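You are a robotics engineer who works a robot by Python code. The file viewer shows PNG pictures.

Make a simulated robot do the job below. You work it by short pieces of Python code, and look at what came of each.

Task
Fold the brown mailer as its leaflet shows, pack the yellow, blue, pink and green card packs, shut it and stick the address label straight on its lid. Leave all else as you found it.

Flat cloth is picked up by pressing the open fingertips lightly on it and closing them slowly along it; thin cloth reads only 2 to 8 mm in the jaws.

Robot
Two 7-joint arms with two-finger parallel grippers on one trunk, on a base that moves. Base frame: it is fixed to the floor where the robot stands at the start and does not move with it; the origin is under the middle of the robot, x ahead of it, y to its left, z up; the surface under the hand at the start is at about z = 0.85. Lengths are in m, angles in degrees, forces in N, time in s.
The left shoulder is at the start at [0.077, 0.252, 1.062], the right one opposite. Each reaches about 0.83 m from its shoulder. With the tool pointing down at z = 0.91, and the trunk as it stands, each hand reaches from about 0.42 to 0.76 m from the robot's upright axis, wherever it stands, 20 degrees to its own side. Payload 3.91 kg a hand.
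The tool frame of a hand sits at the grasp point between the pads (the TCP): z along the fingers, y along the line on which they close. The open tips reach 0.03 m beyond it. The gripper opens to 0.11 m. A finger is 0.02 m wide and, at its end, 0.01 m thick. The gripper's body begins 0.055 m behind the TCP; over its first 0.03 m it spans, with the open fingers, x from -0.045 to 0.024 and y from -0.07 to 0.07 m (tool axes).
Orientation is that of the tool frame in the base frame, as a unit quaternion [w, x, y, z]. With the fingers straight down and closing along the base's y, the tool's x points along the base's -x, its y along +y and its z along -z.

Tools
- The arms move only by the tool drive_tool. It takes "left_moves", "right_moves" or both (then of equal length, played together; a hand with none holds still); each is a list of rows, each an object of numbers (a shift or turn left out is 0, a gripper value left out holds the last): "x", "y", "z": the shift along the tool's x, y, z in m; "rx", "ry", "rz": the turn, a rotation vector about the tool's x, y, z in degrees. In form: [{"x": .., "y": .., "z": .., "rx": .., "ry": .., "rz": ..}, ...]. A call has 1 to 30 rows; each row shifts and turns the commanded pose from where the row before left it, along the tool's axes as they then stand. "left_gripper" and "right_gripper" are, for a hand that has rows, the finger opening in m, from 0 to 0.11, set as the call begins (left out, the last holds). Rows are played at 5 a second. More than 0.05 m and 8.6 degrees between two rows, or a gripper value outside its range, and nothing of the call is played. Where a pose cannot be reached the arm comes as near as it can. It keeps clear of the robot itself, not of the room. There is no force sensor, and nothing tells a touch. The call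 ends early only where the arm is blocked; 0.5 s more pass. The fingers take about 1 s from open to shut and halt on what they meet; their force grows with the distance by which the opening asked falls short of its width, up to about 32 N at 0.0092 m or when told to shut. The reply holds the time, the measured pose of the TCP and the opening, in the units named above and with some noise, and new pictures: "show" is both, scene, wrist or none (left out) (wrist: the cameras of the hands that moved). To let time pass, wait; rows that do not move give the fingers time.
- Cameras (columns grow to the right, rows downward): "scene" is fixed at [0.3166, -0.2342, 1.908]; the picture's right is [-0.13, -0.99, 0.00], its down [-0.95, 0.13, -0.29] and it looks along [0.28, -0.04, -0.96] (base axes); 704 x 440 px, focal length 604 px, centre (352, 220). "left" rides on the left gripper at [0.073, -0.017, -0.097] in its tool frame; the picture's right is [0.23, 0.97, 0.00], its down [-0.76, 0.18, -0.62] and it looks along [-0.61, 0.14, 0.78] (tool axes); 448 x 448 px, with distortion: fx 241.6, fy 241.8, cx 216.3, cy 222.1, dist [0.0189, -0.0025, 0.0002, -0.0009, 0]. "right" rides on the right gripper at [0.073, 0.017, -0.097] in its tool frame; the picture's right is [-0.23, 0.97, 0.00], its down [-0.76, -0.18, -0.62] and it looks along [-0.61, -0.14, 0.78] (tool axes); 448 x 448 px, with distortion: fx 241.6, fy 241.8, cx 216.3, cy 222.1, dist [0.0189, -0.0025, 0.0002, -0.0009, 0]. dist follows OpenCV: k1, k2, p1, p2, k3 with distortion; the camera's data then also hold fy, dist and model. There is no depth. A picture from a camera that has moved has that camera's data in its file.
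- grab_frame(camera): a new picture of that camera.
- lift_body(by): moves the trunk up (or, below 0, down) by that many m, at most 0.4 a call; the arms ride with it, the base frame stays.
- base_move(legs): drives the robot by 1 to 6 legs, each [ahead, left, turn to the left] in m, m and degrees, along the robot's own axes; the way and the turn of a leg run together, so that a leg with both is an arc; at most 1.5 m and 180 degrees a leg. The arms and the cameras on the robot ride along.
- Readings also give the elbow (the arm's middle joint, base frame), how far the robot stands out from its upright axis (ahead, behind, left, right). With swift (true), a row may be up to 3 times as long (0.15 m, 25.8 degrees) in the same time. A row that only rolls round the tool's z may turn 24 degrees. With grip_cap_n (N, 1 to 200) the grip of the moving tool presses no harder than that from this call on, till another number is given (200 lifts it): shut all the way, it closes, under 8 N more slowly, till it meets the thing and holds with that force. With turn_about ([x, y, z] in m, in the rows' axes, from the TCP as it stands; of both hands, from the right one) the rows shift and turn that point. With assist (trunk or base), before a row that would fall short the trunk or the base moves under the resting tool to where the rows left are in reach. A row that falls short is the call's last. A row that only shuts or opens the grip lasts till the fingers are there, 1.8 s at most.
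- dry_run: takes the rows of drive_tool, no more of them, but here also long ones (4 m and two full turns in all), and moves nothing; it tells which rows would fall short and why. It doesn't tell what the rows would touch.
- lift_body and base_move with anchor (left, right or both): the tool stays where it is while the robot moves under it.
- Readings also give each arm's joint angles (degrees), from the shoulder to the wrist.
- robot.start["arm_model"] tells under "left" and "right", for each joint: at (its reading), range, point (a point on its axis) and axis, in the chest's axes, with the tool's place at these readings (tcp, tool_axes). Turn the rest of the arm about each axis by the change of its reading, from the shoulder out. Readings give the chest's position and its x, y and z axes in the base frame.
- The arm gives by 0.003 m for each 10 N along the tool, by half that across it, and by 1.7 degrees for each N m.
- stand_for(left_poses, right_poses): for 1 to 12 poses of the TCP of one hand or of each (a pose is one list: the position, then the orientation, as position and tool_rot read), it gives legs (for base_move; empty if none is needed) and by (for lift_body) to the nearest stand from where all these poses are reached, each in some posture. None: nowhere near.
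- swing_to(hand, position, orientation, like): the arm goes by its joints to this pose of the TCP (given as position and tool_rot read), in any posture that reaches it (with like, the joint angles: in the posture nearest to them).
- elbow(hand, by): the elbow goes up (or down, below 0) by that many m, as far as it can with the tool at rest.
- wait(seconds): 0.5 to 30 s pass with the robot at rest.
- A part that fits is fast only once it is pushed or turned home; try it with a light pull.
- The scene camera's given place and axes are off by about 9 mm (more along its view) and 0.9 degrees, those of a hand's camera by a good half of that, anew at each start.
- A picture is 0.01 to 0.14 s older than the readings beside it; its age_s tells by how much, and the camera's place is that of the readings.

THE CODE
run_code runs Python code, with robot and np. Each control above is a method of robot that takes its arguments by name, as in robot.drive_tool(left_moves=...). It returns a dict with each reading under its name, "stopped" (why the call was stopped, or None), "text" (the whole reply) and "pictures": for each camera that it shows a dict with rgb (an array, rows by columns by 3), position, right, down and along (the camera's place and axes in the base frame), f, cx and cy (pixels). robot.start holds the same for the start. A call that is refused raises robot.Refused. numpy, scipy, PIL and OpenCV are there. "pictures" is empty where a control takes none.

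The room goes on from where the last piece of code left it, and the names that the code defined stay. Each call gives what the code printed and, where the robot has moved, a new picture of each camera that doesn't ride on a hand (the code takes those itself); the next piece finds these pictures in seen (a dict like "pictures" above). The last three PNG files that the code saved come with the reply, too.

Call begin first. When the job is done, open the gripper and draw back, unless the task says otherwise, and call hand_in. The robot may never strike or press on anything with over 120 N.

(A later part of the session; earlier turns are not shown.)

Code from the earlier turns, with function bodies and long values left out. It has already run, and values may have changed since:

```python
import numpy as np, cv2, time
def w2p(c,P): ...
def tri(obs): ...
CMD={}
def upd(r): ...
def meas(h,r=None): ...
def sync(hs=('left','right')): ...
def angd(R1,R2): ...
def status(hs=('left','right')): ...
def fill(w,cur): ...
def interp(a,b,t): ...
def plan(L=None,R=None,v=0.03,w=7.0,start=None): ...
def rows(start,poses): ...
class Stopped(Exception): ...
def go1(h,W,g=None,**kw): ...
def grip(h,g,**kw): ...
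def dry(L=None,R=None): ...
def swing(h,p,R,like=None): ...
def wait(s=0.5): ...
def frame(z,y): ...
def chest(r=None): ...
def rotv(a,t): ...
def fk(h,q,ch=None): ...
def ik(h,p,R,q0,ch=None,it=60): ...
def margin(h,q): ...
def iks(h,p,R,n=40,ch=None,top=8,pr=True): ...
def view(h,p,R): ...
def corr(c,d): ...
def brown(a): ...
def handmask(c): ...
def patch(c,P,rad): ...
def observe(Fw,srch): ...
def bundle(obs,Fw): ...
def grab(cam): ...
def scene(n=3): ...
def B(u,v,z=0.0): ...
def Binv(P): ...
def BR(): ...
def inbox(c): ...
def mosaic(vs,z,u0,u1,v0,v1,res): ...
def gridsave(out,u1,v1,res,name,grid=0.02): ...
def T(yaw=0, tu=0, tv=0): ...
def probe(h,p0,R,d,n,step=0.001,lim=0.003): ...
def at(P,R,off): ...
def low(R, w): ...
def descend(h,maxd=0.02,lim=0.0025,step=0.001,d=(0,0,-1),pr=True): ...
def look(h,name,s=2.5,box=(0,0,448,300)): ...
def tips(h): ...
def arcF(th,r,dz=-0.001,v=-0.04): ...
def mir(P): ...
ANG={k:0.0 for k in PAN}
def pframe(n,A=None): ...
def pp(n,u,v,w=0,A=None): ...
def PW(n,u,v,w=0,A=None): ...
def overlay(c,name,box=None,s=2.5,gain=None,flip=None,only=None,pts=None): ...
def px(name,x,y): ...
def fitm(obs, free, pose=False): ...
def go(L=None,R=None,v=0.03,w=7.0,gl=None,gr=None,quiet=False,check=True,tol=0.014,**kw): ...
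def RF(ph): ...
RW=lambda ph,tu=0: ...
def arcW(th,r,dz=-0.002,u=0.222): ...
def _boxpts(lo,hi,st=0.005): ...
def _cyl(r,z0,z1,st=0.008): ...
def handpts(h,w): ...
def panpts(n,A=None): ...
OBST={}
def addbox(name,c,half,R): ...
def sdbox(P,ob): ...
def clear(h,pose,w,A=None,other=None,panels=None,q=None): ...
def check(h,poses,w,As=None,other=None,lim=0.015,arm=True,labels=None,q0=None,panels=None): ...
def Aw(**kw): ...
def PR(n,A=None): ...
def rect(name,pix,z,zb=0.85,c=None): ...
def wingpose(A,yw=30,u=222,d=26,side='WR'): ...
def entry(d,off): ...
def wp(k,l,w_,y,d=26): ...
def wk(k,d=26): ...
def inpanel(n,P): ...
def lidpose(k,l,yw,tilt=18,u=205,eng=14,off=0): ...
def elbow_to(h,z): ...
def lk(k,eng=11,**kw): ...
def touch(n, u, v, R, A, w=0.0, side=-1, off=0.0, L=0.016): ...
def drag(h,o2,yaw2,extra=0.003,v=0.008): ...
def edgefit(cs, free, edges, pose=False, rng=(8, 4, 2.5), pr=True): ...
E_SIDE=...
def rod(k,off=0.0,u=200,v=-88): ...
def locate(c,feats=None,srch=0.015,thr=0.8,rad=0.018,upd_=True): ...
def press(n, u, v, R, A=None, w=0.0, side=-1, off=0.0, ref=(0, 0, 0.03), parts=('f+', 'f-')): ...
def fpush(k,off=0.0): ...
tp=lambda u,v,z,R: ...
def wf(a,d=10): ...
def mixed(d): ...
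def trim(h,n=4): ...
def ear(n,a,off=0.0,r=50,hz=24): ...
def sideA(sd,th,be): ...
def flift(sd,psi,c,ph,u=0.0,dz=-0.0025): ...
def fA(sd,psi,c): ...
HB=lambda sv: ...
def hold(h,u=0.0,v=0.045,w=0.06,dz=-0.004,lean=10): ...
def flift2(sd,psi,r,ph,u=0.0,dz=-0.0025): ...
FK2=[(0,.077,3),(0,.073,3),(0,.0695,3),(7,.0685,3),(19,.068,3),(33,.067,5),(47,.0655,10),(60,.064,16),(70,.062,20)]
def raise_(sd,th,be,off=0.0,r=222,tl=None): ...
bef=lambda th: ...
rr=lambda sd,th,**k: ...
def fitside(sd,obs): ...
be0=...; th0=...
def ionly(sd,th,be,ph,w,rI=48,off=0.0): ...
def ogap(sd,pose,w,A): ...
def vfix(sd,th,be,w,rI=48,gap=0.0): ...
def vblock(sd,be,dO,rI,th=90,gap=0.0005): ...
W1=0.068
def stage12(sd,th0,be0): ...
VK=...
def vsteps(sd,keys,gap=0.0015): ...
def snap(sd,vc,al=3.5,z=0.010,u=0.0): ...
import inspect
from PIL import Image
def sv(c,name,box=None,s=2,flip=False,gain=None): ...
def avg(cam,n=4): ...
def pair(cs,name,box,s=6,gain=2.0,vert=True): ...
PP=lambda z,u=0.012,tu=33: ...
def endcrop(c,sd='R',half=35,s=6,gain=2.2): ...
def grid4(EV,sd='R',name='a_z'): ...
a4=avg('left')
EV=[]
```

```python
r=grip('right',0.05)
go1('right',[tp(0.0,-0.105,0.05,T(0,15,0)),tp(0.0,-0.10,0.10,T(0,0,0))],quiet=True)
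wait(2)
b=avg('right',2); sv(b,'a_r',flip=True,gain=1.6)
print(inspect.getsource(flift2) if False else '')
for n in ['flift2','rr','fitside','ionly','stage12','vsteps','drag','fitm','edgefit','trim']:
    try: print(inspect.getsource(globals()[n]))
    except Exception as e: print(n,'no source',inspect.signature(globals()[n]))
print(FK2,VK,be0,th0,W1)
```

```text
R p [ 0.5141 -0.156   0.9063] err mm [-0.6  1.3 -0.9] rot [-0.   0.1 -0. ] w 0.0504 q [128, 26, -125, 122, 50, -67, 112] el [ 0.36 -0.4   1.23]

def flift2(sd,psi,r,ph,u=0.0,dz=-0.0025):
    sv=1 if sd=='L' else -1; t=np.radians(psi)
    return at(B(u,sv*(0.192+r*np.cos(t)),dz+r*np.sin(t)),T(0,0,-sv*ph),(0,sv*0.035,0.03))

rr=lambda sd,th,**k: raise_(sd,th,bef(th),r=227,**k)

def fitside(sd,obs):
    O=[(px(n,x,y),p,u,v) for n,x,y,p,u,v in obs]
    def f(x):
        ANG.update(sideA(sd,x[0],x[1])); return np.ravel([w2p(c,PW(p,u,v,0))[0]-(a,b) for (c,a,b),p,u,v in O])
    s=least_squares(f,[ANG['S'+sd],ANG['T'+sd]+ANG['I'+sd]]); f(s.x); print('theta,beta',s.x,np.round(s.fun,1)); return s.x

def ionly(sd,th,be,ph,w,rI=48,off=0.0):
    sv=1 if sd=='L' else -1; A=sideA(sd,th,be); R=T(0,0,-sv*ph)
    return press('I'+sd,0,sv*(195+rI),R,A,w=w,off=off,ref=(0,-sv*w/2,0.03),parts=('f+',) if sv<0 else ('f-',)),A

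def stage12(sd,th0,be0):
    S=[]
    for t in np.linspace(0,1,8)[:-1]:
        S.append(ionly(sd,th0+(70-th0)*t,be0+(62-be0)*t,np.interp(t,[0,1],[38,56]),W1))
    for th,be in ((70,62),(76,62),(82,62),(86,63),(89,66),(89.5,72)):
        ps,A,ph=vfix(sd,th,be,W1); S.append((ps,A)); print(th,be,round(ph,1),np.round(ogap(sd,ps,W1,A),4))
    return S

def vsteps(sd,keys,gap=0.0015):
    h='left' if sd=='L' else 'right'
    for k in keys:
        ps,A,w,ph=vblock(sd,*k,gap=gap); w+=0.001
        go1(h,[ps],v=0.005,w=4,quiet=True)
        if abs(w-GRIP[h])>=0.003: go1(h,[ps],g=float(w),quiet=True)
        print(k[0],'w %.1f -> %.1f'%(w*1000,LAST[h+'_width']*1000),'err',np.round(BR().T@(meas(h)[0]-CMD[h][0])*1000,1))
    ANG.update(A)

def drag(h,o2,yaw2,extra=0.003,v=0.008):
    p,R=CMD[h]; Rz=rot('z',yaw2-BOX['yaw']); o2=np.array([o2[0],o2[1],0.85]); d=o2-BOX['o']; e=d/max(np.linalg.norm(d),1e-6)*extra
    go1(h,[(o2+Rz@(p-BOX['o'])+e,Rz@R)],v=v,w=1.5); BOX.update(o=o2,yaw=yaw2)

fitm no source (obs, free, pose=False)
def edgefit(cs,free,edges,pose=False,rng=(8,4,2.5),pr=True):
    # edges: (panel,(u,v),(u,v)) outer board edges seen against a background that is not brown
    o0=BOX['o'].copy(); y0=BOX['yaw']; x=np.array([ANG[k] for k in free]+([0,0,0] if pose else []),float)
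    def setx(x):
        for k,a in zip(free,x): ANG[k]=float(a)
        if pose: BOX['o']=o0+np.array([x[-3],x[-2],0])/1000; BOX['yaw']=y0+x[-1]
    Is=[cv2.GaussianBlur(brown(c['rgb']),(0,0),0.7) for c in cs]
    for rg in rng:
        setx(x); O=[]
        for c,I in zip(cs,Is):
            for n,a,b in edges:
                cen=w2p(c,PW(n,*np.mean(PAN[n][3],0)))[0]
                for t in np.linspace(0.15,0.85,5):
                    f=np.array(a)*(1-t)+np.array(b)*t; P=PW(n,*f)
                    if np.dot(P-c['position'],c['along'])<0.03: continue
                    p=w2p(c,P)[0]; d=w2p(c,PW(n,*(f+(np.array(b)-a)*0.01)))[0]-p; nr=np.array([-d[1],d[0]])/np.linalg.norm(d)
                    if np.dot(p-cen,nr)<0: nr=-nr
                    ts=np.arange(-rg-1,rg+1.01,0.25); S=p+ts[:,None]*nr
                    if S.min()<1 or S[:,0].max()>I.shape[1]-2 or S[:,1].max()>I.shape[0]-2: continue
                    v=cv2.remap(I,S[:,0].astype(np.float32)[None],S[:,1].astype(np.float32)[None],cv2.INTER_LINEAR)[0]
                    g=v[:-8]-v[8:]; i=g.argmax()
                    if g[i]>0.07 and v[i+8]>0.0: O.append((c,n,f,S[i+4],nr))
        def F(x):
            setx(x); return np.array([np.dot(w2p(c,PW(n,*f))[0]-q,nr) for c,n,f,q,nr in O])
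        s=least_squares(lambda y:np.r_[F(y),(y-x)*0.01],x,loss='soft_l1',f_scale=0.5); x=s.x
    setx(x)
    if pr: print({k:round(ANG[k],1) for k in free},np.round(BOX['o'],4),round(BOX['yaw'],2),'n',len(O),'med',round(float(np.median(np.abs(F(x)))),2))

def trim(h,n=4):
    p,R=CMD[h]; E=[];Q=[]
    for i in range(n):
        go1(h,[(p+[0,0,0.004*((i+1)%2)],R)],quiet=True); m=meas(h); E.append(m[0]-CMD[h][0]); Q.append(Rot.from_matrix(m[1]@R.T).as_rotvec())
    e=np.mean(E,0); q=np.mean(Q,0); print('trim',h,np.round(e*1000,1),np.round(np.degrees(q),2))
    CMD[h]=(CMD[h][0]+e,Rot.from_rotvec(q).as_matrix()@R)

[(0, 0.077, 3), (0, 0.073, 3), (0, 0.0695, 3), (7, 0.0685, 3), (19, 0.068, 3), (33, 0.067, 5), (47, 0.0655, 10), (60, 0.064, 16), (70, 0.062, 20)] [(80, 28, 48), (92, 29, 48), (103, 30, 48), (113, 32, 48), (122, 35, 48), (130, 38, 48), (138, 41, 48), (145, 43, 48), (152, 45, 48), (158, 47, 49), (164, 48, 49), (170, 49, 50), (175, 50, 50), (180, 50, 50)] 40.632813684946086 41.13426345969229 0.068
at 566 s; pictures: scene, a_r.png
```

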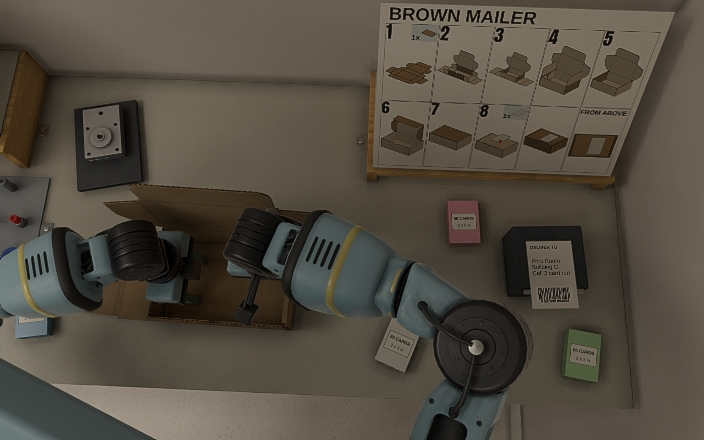

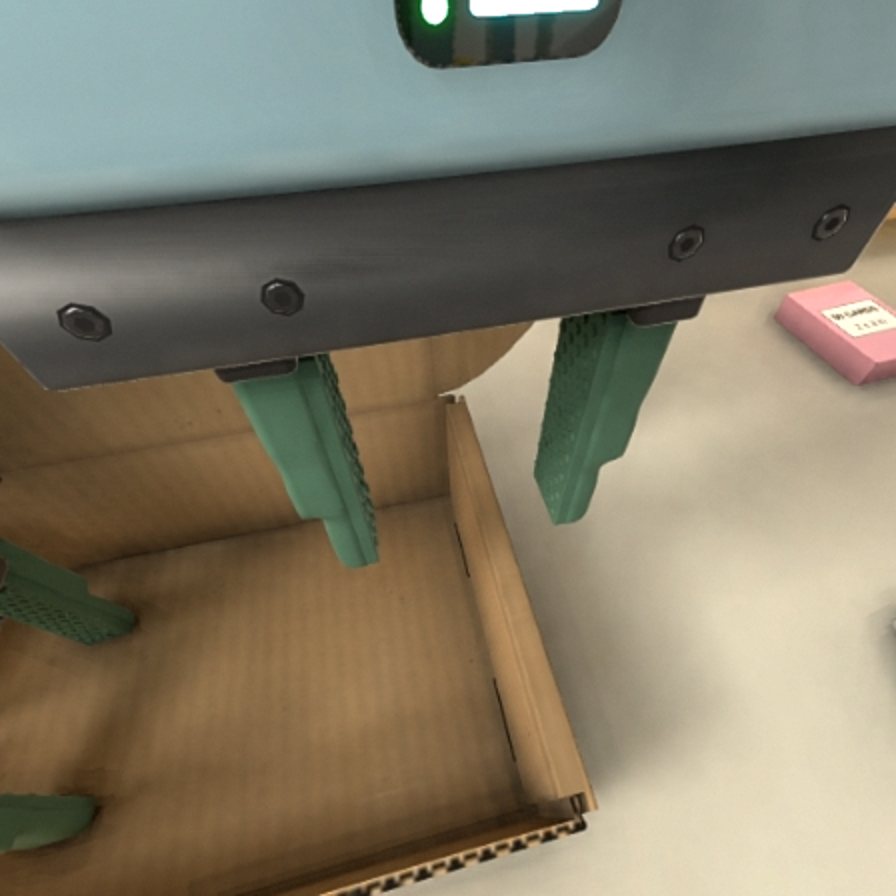

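```python
ANG.update(SR=90,TR=90,IR=90)
go1('left',[tp(0,0.055,0.03,T(-90,0,-10)),tp(0,0.07,0.12,T(-90,0,-10))],quiet=True)
go1('left',[tp(-0.0,0.20,0.16,T(0,0,0))],v=0.06,w=20,g=0.07,quiet=True); status()
l1=avg('left',2); overlay(l1,'a_l',flip=True,s=2.2)
s2=scene(); overlay(s2,'a_s',box=(0,80,420,400),s=2.5)
print(OBST.keys() if isinstance(OBST,dict) else OBST); print(E_SIDE)
```

```text
Traceback (most recent call last):
  File "code104", line 4, in <module>
    go1('left',[tp(-0.0,0.20,0.16,T(0,0,0))],v=0.06,w=20,g=0.07,quiet=True); status()
    ~~~^^^^^^^^^^^^^^^^^^^^^^^^^^^^^^^^^^^^^^^^^^^^^^^^^^^^^^^^^^^^^^^^^^^^
  File "code22", line 13, in go
    r=_go(L,R,v,w,gl,gr,quiet,**kw)
Refused: row 1 steps farther than a row can; nothing moved
at 568 s; pictures: scene
```

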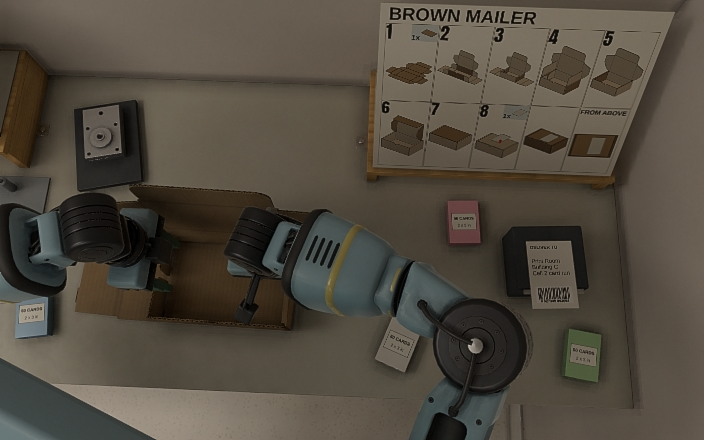

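```python
go1('left',[tp(-0.0,0.20,0.16,T(0,0,0))],v=0.03,w=8,g=0.07,quiet=True); status()
l1=avg('left',2); overlay(l1,'a_l',flip=True,s=2.2)
s2=scene(); overlay(s2,'a_s',box=(0,80,420,400),s=2.5)
print(OBST.keys() if isinstance(OBST,dict) else OBST); print(E_SIDE)
```

```text
L p [0.5786 0.1507 1.0404] err mm [-1.4  1.9  0.4] rot [0.  0.1 0.2] w 0.0696 q [112, 41, -77, 103, 92, -102, 60] el [0.45 0.42 1.17]
R p [ 0.5209 -0.1464  0.9785] err mm [-0.6 -1.  -1.5] rot [-0.1 -0.1  0.2] w 0.0504 q [132, 25, -113, 101, 104, -73, 72] el [ 0.35 -0.39  1.25]
Traceback (most recent call last):
  File "code105", line 3, in <module>
    l1=avg('left',2); overlay(l1,'a_l',flip=True,s=2.2)
                      ~~~~~~~^^^^^^^^^^^^^^^^^^^^^^^^^^
ValueError: unknown file extension:
at 571 s; pictures: scene
```

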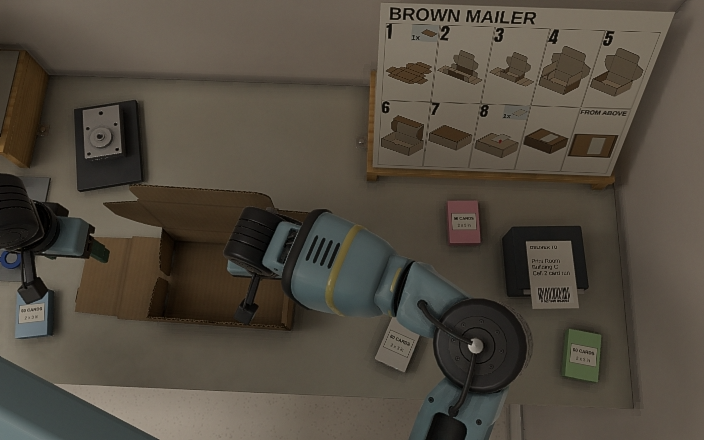

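```python
overlay(l1,'a_l.png',flip=True,s=2.2)
s2=scene(); overlay(s2,'a_s.png',box=(0,80,420,400),s=2.5)
print(OBST.keys() if isinstance(OBST,dict) else OBST); print(E_SIDE)
```

```text
dict_keys(['gearbase', 'gear', 'white', 'pink', 'blue', 'disp', 'leaf', 'stand', 'backwall', 'rightwall', 'pegplate', 'rods'])
[('IL', (-68, 266), (68, 266)), ('IR', (-68, -266), (68, -266)), ('IL', (-71, 195), (-68, 266)), ('IR', (-71, -195), (-68, -266)), ('IL', (71, 215), (68, 266)), ('IR', (71, -215), (68, -266))]
at 571 s; pictures: a_l.png, a_s.png
```

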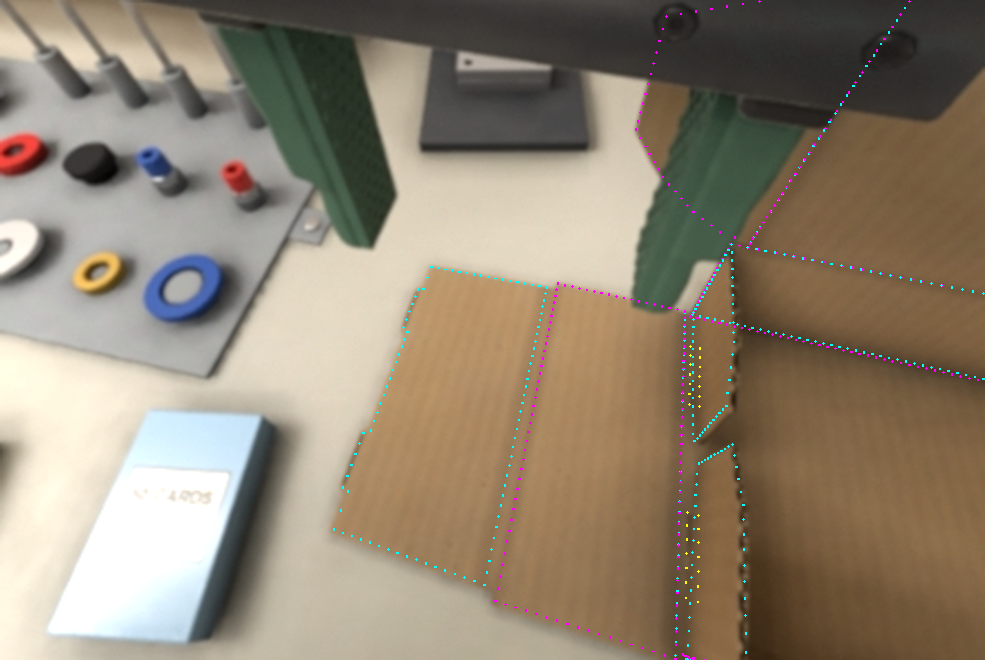

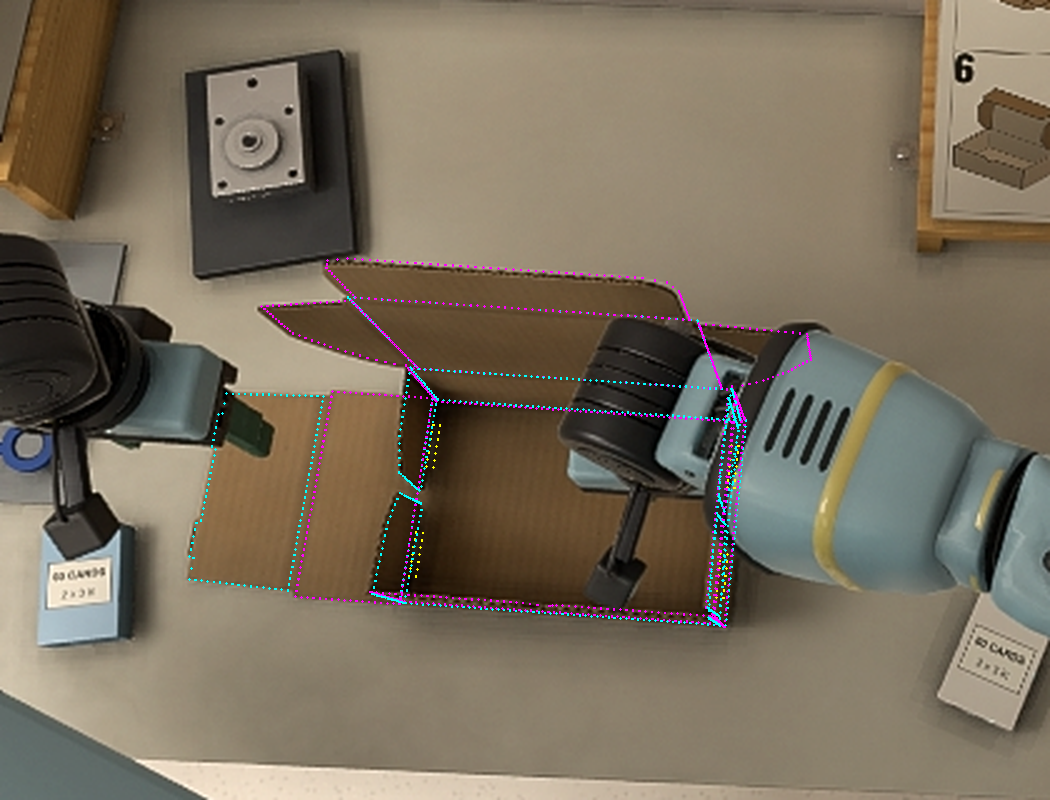

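```python
edgefit([l1],[],[('IL',(-24,266),(24,266)),('IL',(-71,195),(-68,266)),('IL',(71,215),(68,266)),('SL',(-75,120),(-75,185)),('SL',(75,150),(75,185)),('IL',(-68,266),(-54,266)),('IL',(68,266),(54,266))],pose=True)
print({k:OBST[k] for k in ('blue','pegplate','rods')})
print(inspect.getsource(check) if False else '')
sd='L'
seqA=[flift2('L',0,.082,3,dz=0.004)]+[flift2('L',*k) for k in FK2]
check('left',seqA,0.07,panels=['lid','WL','K','F'])
seqB=[rr('L',th) for th in (3,20,40,60,84)]
print(type(seqB[0]),len(seqB[0]))
```

```text
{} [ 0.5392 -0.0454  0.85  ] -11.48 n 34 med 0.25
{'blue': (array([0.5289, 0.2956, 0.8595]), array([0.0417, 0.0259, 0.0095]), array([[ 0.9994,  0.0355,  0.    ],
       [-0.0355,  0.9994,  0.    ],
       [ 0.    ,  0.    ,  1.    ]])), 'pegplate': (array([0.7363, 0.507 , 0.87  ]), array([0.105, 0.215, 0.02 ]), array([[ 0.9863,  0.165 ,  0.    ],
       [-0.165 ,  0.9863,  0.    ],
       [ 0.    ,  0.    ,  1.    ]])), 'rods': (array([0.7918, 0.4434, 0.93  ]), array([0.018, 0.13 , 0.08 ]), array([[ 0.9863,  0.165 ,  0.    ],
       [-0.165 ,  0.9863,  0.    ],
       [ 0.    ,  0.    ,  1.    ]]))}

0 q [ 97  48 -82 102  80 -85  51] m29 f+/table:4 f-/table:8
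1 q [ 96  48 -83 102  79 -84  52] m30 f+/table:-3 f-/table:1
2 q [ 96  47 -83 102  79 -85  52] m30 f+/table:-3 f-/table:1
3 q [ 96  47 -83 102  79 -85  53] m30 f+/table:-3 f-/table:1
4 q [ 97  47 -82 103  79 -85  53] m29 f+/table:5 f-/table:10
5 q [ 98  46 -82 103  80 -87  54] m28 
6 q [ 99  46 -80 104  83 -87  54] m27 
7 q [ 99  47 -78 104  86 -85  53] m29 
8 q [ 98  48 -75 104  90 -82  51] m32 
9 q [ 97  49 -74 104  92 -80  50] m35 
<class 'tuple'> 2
at 571 s; pictures: none, as the robot has not moved
```

```python
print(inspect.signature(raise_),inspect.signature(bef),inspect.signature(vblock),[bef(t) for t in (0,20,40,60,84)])
print([type(x) for x in seqB[0]])
P_=[s[0] for s in seqB]; A_=[s[1] for s in seqB]
check('left',P_,0.0,As=A_)
S12=stage12('L',41,41)
check('left',[s[0] for s in S12],W1,As=[s[1] for s in S12])
q=None
for k in VK:
    ps,A,w,ph=vblock('L',*k,gap=-0.0005); print(k,round(w,4),round(ph,1),end=' '); check('left',[ps],w,As=[A])
PL=lambda z,u=0.012,tu=33,vc=0.113: tp(u,vc,z,T(0,tu,0))
A=sideA('L',90,180)
check('left',[snap('L',0.113,1,0.03),PL(0.03),PL(0.013)],0.01,As=[A]*3)
```

```text
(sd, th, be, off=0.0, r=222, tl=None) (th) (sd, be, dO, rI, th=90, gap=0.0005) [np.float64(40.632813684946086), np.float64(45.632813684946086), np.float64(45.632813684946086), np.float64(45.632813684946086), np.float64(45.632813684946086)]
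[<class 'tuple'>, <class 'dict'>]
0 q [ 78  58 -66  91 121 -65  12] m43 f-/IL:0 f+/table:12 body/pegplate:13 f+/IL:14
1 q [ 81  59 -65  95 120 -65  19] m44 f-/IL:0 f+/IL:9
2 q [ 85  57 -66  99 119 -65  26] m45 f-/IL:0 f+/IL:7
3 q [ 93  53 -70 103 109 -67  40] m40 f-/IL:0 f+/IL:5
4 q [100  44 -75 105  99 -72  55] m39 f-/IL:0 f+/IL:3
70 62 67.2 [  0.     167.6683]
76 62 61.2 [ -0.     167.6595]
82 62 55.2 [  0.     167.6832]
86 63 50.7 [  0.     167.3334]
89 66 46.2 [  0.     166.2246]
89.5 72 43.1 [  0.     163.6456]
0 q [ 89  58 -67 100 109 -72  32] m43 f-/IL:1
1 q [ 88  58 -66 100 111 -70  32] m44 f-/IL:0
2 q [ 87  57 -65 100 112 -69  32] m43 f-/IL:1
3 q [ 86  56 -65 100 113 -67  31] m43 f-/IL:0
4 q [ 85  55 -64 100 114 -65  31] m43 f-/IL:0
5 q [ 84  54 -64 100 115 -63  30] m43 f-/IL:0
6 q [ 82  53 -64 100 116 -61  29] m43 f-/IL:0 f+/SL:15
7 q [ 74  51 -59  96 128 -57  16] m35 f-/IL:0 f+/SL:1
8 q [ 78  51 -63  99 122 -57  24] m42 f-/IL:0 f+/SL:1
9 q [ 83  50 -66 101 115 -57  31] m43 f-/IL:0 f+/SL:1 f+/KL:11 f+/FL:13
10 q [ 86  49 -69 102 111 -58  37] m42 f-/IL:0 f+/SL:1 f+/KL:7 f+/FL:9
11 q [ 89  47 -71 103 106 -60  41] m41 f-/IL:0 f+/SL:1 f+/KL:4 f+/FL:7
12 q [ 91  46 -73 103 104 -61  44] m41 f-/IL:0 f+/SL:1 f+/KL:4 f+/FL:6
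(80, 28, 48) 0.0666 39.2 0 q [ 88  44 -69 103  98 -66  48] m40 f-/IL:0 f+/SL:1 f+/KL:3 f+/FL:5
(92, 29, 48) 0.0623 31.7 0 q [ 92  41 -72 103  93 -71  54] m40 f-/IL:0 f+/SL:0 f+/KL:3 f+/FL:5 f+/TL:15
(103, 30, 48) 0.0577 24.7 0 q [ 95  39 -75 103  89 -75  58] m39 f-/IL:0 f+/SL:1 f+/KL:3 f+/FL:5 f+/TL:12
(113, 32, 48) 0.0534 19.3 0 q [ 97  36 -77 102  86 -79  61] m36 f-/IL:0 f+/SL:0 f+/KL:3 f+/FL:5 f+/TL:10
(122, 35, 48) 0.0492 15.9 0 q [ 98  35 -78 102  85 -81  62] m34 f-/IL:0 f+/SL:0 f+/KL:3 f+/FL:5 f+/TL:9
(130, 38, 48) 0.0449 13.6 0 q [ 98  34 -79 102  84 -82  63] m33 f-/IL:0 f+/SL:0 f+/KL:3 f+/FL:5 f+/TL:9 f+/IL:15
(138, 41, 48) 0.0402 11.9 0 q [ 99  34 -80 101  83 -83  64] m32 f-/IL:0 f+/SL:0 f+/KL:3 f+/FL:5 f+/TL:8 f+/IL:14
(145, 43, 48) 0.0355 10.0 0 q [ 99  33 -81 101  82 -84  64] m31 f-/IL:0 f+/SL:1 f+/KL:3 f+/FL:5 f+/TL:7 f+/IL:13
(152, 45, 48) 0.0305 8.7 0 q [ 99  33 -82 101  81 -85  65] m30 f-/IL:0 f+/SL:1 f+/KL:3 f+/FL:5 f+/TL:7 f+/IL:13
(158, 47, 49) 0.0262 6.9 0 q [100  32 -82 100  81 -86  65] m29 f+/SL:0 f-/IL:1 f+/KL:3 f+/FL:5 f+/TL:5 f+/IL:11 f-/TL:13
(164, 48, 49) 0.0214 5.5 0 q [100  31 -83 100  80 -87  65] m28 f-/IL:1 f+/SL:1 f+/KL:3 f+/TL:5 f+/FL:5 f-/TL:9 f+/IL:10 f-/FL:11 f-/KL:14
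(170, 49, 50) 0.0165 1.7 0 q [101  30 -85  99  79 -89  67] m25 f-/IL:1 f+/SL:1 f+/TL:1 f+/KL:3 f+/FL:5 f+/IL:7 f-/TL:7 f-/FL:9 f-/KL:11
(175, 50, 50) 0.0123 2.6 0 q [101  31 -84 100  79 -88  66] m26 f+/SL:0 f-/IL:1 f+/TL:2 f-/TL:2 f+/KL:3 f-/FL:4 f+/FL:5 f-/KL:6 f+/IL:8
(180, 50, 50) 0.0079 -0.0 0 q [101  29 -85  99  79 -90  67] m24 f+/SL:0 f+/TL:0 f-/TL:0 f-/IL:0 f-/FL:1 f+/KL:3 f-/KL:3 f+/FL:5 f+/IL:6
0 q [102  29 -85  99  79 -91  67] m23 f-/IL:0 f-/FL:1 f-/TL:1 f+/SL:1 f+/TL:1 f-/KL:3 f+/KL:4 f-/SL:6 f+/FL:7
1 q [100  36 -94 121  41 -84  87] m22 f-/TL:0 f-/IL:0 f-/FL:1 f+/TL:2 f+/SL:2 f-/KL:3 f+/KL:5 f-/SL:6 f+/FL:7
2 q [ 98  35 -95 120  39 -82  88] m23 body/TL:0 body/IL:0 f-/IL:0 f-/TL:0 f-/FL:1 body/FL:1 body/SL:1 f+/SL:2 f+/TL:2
at 571 s; pictures: none, as the robot has not moved
```

```python
go1('right',[tp(0.0,-0.06,0.13,T(0,0,0))],quiet=True)
go1('right',[tp(0.0,-0.06,0.13,T(90,0,10))],quiet=True,w=8)
hold('right',u=0.0,v=0.045,w=0.06,dz=-0.006)
status()
go1('left',[flift2('L',0,.082,3,dz=0.05),flift2('L',0,.082,3,dz=0.012)],g=0.07,quiet=True)
trim('left',2)
go1('left',[flift2('L',0,.082,3,dz=0.004)],v=0.01,quiet=True); tips('left')
l2=avg('left',2); overlay(l2,'a_l.png',flip=True,s=2.2)
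```

```text
right tips (box mm) [array([-29.6, -44.9,   5.1]), array([ 30.8, -45. ,   5.2])]
L p [0.5773 0.1496 1.0408] err mm [-2.7  0.8  0.8] rot [-0.  -0.2 -0.1] w 0.0696 q [112, 41, -77, 103, 92, -102, 60] el [0.45 0.43 1.17]
R p [ 0.5298 -0.0947  0.8847] err mm [ 0.5 -0.1 11.2] rot [ 0.  -0.  -0.2] w 0.0604 q [115, 23, -108, 97, 92, -63, -14] el [ 0.37 -0.38  1.16]
trim left [-0.6  1.   0. ] [-0.02 -0.3   0.13]
left tips (box mm) [array([ -0.3, 275.2,   3.2]), array([ -0.9, 205.7,   6.7])]
at 582 s; pictures: scene, a_l.png
```

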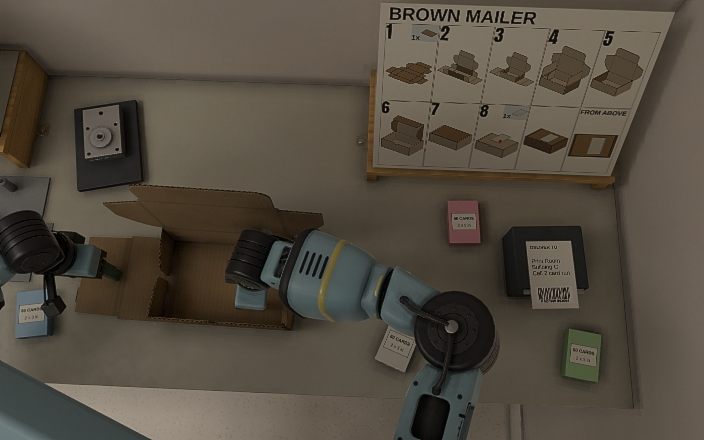

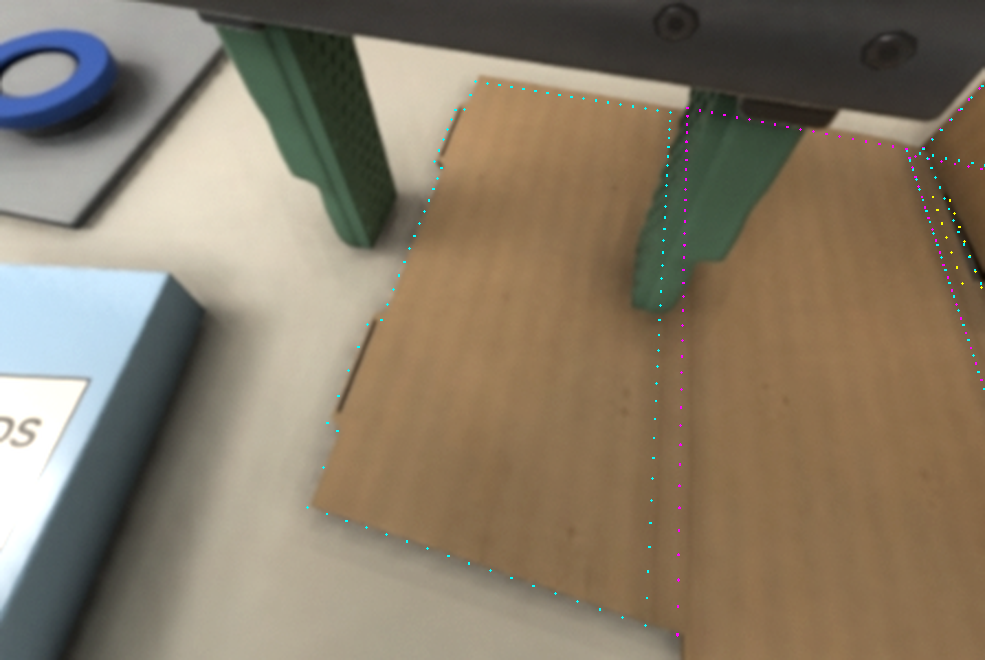

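```python
go1('left',[flift2('L',0,.082,3,dz=-0.003)],v=0.005,quiet=True); tips('left')
go1('left',[flift2('L',*k) for k in FK2],v=0.04,w=8,quiet=True); tips('left')
l3=grab('left')
go1('left',[flift2('L',*k) for k in ((66,.074,20),(50,.076,20),(35,.078,20),(25,.095,20))],v=0.02,w=8,quiet=True)
l4=avg('left',2)
ANG.update(sideA('L',0,39))
sv(l3,'a_r',flip=True); overlay(l4,'a_l.png',flip=True,s=2.2)
```

```text
left tips (box mm) [array([  0.5, 274.6,   0.4]), array([  0.1, 205.1,   3.6])]
left tips (box mm) [array([  1.8, 221.2,  66.2]), array([  2.3, 154.5,  87.7])]
at 587 s; pictures: scene, a_r.png, a_l.png
```

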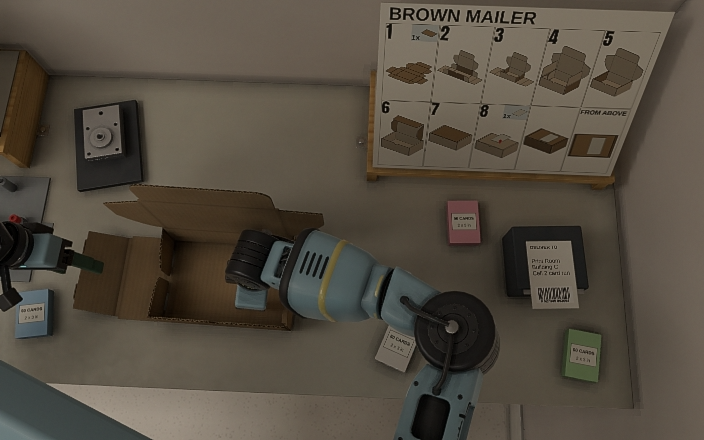

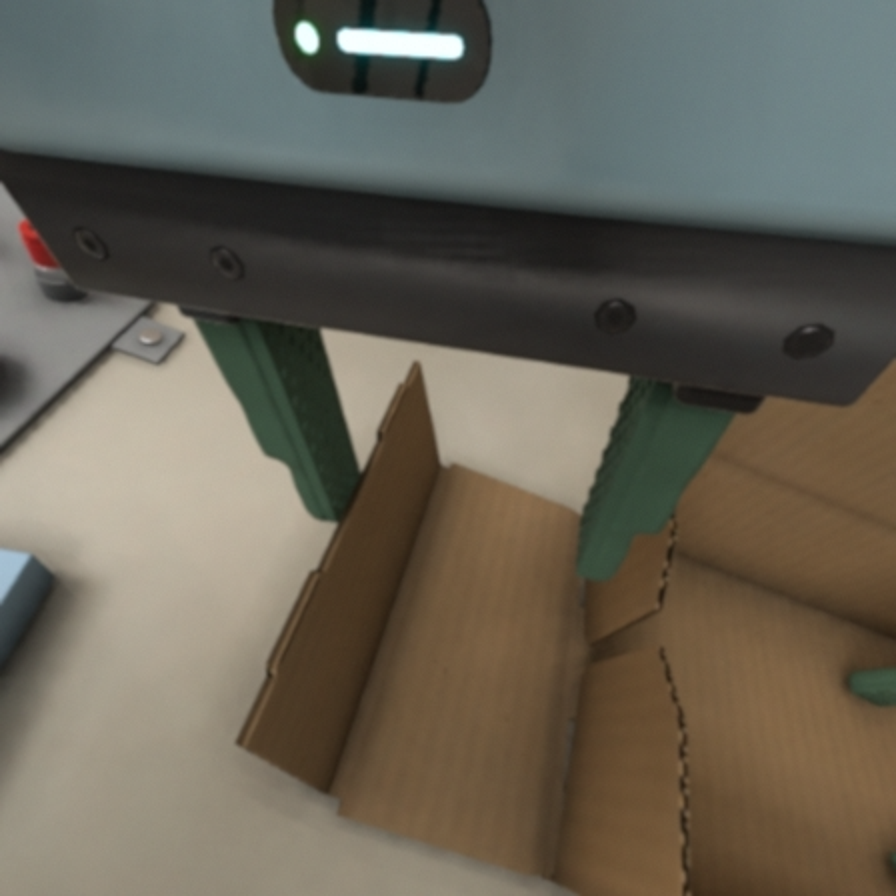

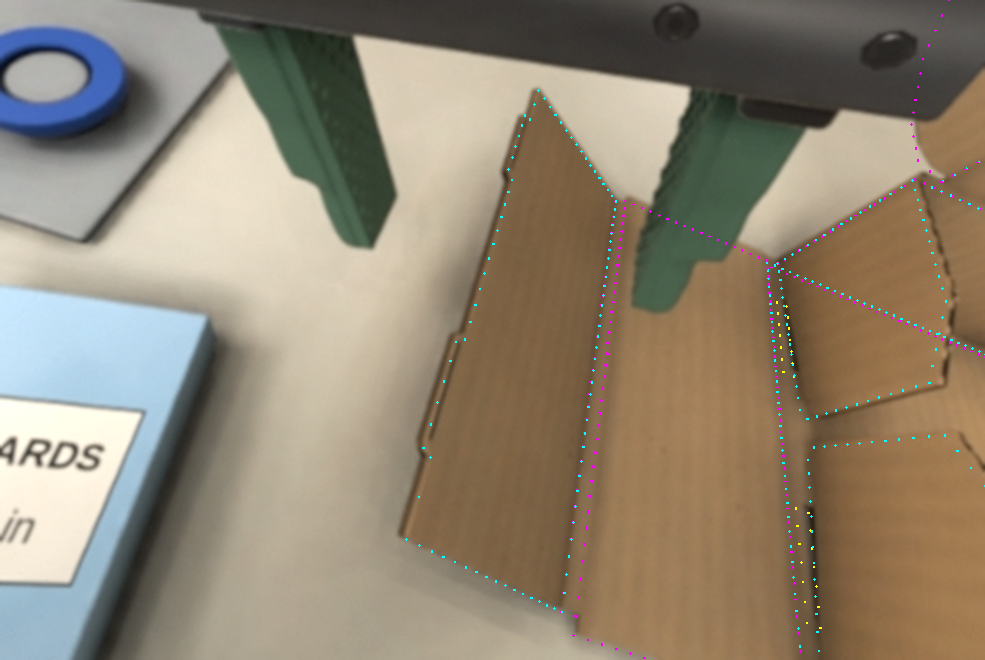

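```python
be0=39.5
A0=sideA('L',0,be0)
ps,_=rr('L',3); p,R=ps
print(np.round(Binv(p+R[:,2]*0.03),4), np.round(BR().T@R[:,2],3))
up=np.array([0,0,1.]); ev=BR()[:,1]
appr=[(p+ev*0.06+up*0.07,R),(p+ev*0.05+up*0.012,R),(p+ev*0.025+up*0.004,R),(p+ev*0.008+up*0.003,R)]
check('left',appr,0.0,As=[A0]*4)
mid=flift2('L',30,.13,20)
check('left',[mid],0.07,As=[A0])
print(np.round(Binv(CMD['left'][0]),3))
```

```text
[-0.      0.2283  0.0182] [ 0.    -0.766 -0.643]
0 q [ 84  64 -63  89 126 -75  12] m37 
1 q [ 79  62 -65  86 125 -70   7] m39 body/pegplate:0
2 q [ 78  60 -66  88 123 -67   9] m40 body/pegplate:0 f-/IL:12 f+/table:15
3 q [ 79  59 -66  90 122 -65  11] m42 f-/IL:0 body/pegplate:9 f+/IL:11 f+/table:14
0 q [ 96  59 -71 101  97 -82  37] m32 
[0.    0.255 0.078]
at 587 s; pictures: none, as the robot has not moved
```

```python
zt=R[:,2]; nn=ev*0.636-up*0.772
appr=[(p-zt*0.075+nn*0.008,R),(p-zt*0.04+nn*0.008,R),(p-zt*0.015+nn*0.007,R),(p+nn*0.004+up*0.001,R)]
check('left',appr,0.0,As=[A0]*4)
pre=[flift2('L',28,.115,20),(at(B(0,0.30,0.085),T(0,0,-35),(0,0,0.03)))]
check('left',pre[:1],0.07,As=[A0]); check('left',pre[1:],0.07,As=[A0])
```

```text
0 q [ 81  64 -64  87 126 -73   8] m38 
1 q [ 80  61 -65  88 124 -69   9] m40 body/pegplate:8 f-/IL:8
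2 q [ 79  60 -66  89 122 -66  10] m41 body/pegplate:4 f-/IL:5
3 q [ 78  58 -67  90 121 -65  12] m42 f-/IL:0 body/pegplate:8 f+/table:9 f+/IL:12 body/blue:14
0 q [ 95  58 -72 101  96 -81  38] m34 
0 q [ 90  64 -66  93 112 -78  22] m36
at 587 s; pictures: none, as the robot has not moved
```

```python
go1('left',pre,quiet=True)
go1('left',[appr[0]],g=0.0,quiet=True)
go1('left',appr[1:],v=0.012,quiet=True); tips('left')
l5=grab('left'); 
ths=[3,8,15,24,34,44,54,64,74,84]
go1('left',[rr('L',t)[0] for t in ths],v=0.02,w=8,quiet=True); tips('left')
l6=grab('left')
go1('left',[rr('L',t)[0] for t in (74,60,46)]+[rr('L',36,off=0.012)[0]],v=0.02,w=8,quiet=True)
l7=avg('left',2)
ANG.update(sideA('L',41,41))
sv(l5,'a_r',flip=True,s=1.5); sv(l6,'a_z',flip=True,s=1.5); overlay(l7,'a_l.png',flip=True,s=2.2)
```

```text
left tips (box mm) [array([ -0.7, 233.9,  18.8]), array([ -0.7, 233.9,  18.8])]
left tips (box mm) [array([  1.4, 105.6, 106.8]), array([  1.4, 105.6, 106.8])]
at 597 s; pictures: scene, a_r.png, a_z.png, a_l.png
```

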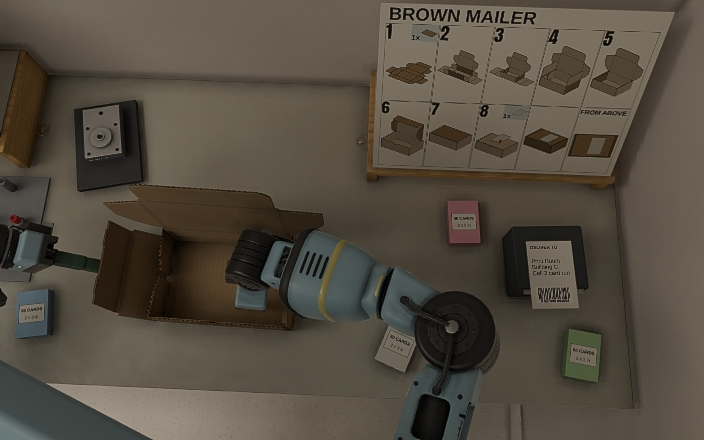

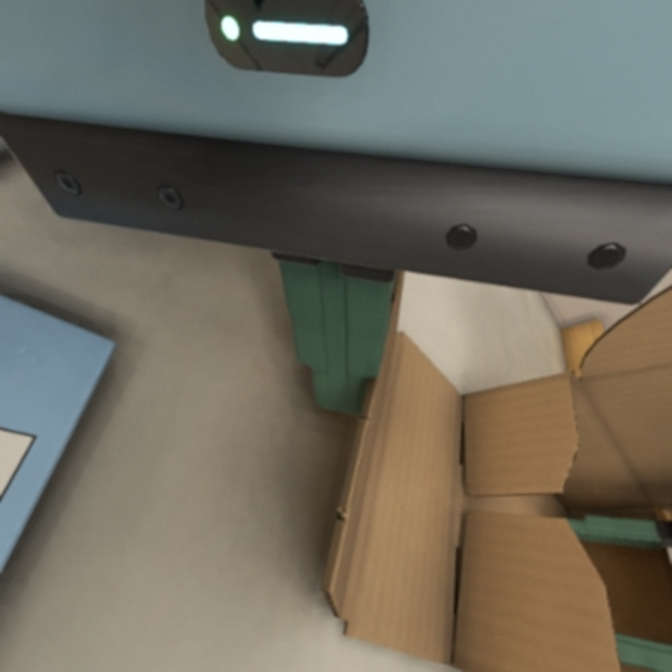

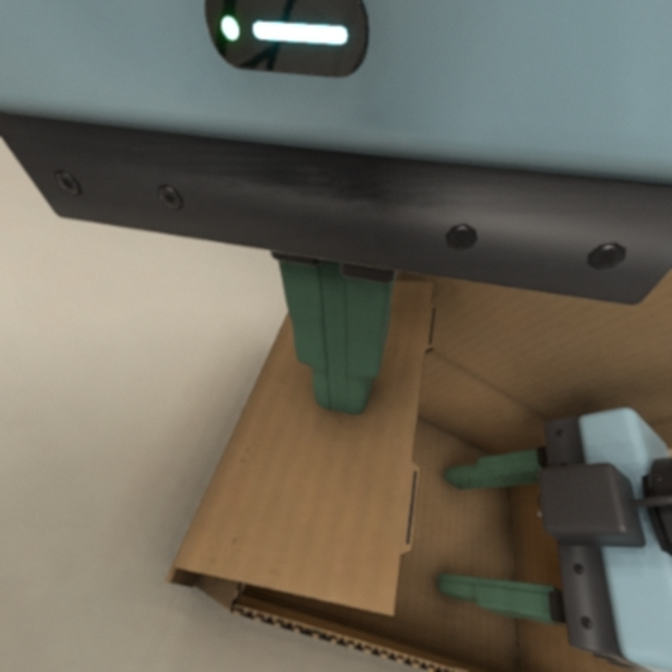

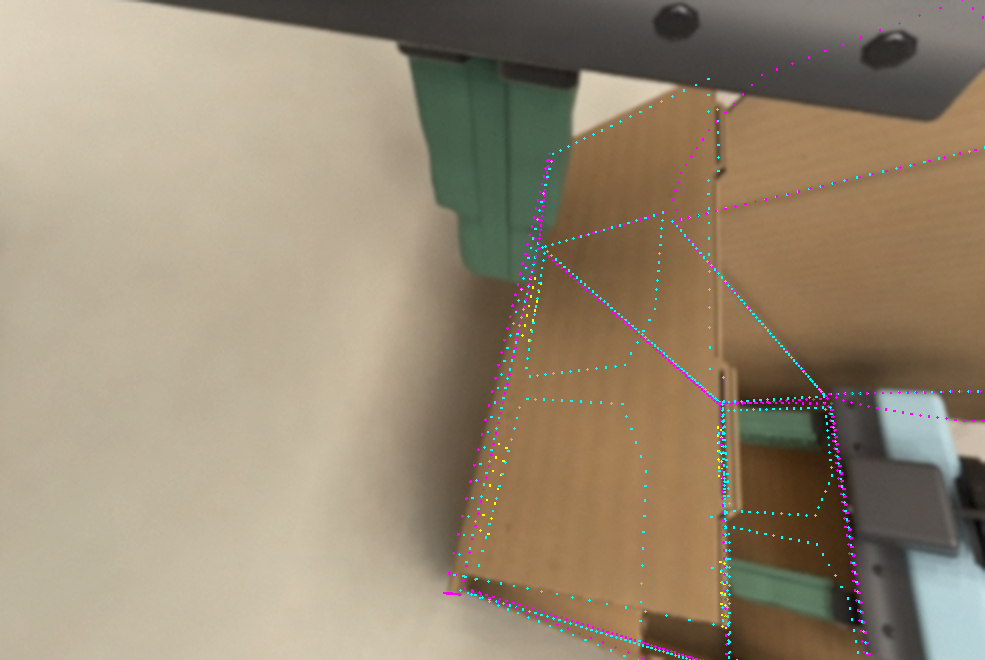

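```python
th0=42.0; be0=41.0
st=ionly('L',th0,be0,38,W1,off=0.015)[0]
A=sideA('L',th0,be0)
st2=(st[0]+ev*0.012,st[1])
check('left',[st2],W1,As=[A])
go1('left',[st2],quiet=True)
go1('left',[st2],g=W1,quiet=True)
go1('left',[st],quiet=True)
S12=stage12('L',th0,be0)
go1('left',[s[0] for s in S12],v=0.012,w=5,quiet=True); status(); tips('left')
ANG.update(S12[-1][1])
l8=avg('left',2); overlay(l8,'a_l.png',flip=True,s=2.2,only=['SL','TL','IL'])
```

```text
0 q [ 90  60 -69  97 112 -72  27] m42 
70 62 67.2 [  0.     167.6683]
76 62 61.2 [ -0.     167.6595]
82 62 55.2 [  0.     167.6832]
86 63 50.7 [  0.     167.3334]
89 66 46.2 [  0.     166.2246]
89.5 72 43.1 [  0.     163.6456]
L p [0.5604 0.0644 0.9442] err mm [-1.2 -0.2 -0.9] rot [-0.2 -0.2 -0. ] w 0.0686 q [92, 47, -75, 102, 105, -59, 43] el [0.42 0.45 1.08]
R p [ 0.5297 -0.0949  0.8846] err mm [ 0.4 -0.3 11.1] rot [-0.1 -0.  -0.3] w 0.0604 q [115, 23, -108, 97, 92, -63, -14] el [ 0.38 -0.38  1.16]
left tips (box mm) [array([ -0.9, 116.2,  48.8]), array([-1.2, 66.3, 95.9])]
at 604 s; pictures: scene, a_l.png
```

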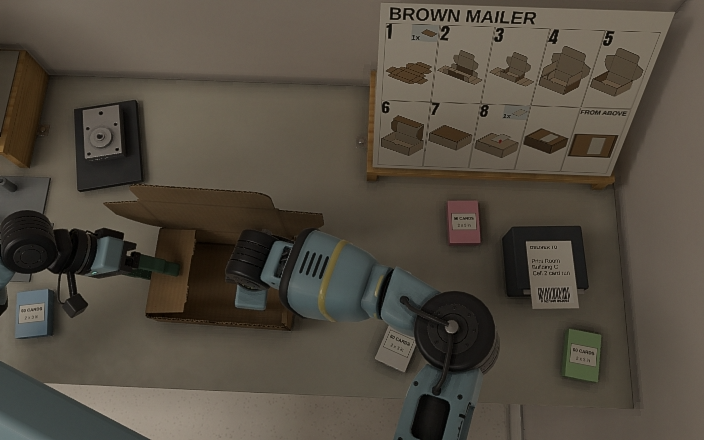

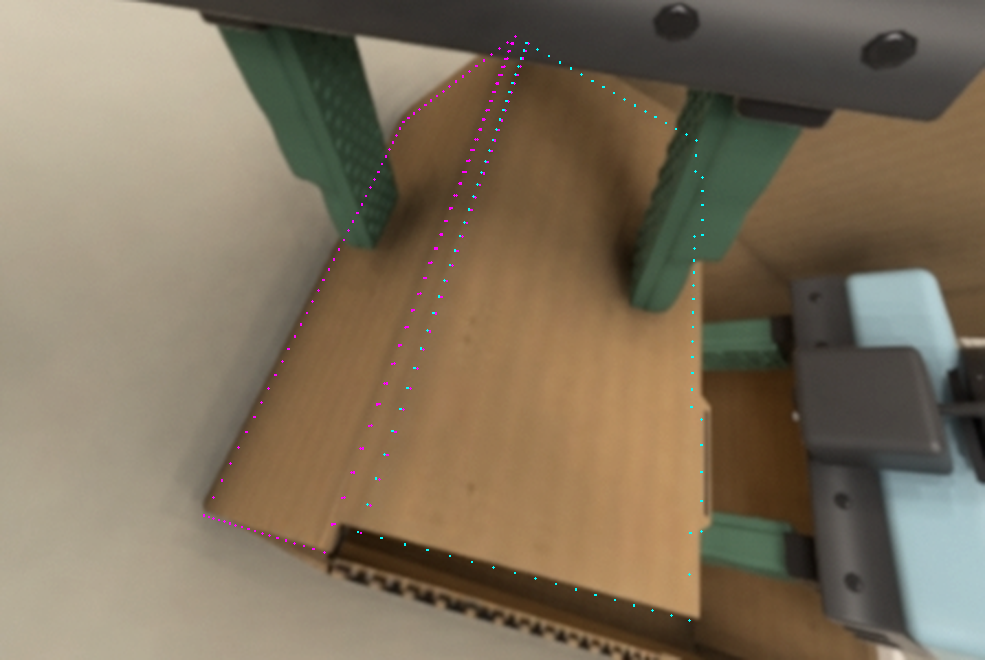

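```python
vsteps('L',VK[:7],gap=-0.0005)
l9=grab('left'); overlay(l9,'a_r.png',flip=True,s=2.2,only=['SL','TL','IL'])
```

```text
80 w 67.6 -> 68.5 err [-0.2  0.4 -0.5]
92 w 63.3 -> 63.8 err [ 0.1 -0.2 -2. ]
103 w 58.7 -> 58.9 err [-0.8  0.5 -1.1]
113 w 54.4 -> 54.7 err [ 0.8 -0.7 -0.5]
122 w 50.2 -> 49.9 err [-1.   0.8  0. ]
130 w 45.9 -> 46.4 err [-0.3  0.9 -1. ]
138 w 41.2 -> 41.6 err [-0.1  0.1  0.2]
at 613 s; pictures: scene, a_r.png
```

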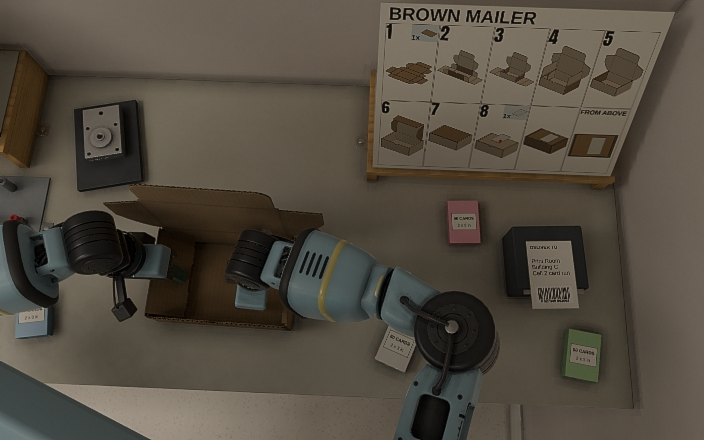

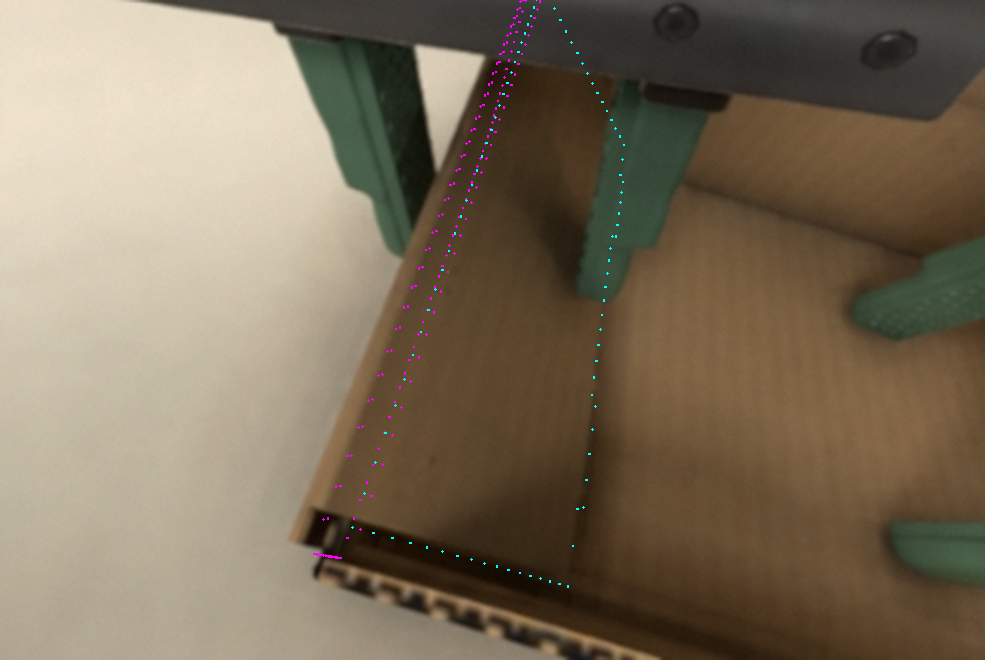

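```python
vsteps('L',VK[7:-1],gap=-0.0005); tips('left')
l10=grab('left'); overlay(l10,'a_r.png',flip=True,s=2.2,only=['SL','TL','IL'])
```

```text
145 w 36.5 -> 36.9 err [ 0.3 -0.5  0.4]
152 w 31.5 -> 32.0 err [ 0.1  0.2 -1.6]
158 w 27.2 -> 27.1 err [-0.7  0.8 -1.7]
164 w 22.4 -> 23.4 err [-0.7 -0.8 -1.5]
170 w 17.5 -> 19.9 err [-0.  -2.  -1.5]
175 w 13.3 -> 15.4 err [-0.7 -0.4 -2.2]
left tips (box mm) [array([ -0.6, 116.9,  23. ]), array([ -0.6, 101.5,  23.7])]
at 621 s; pictures: scene, a_r.png
```

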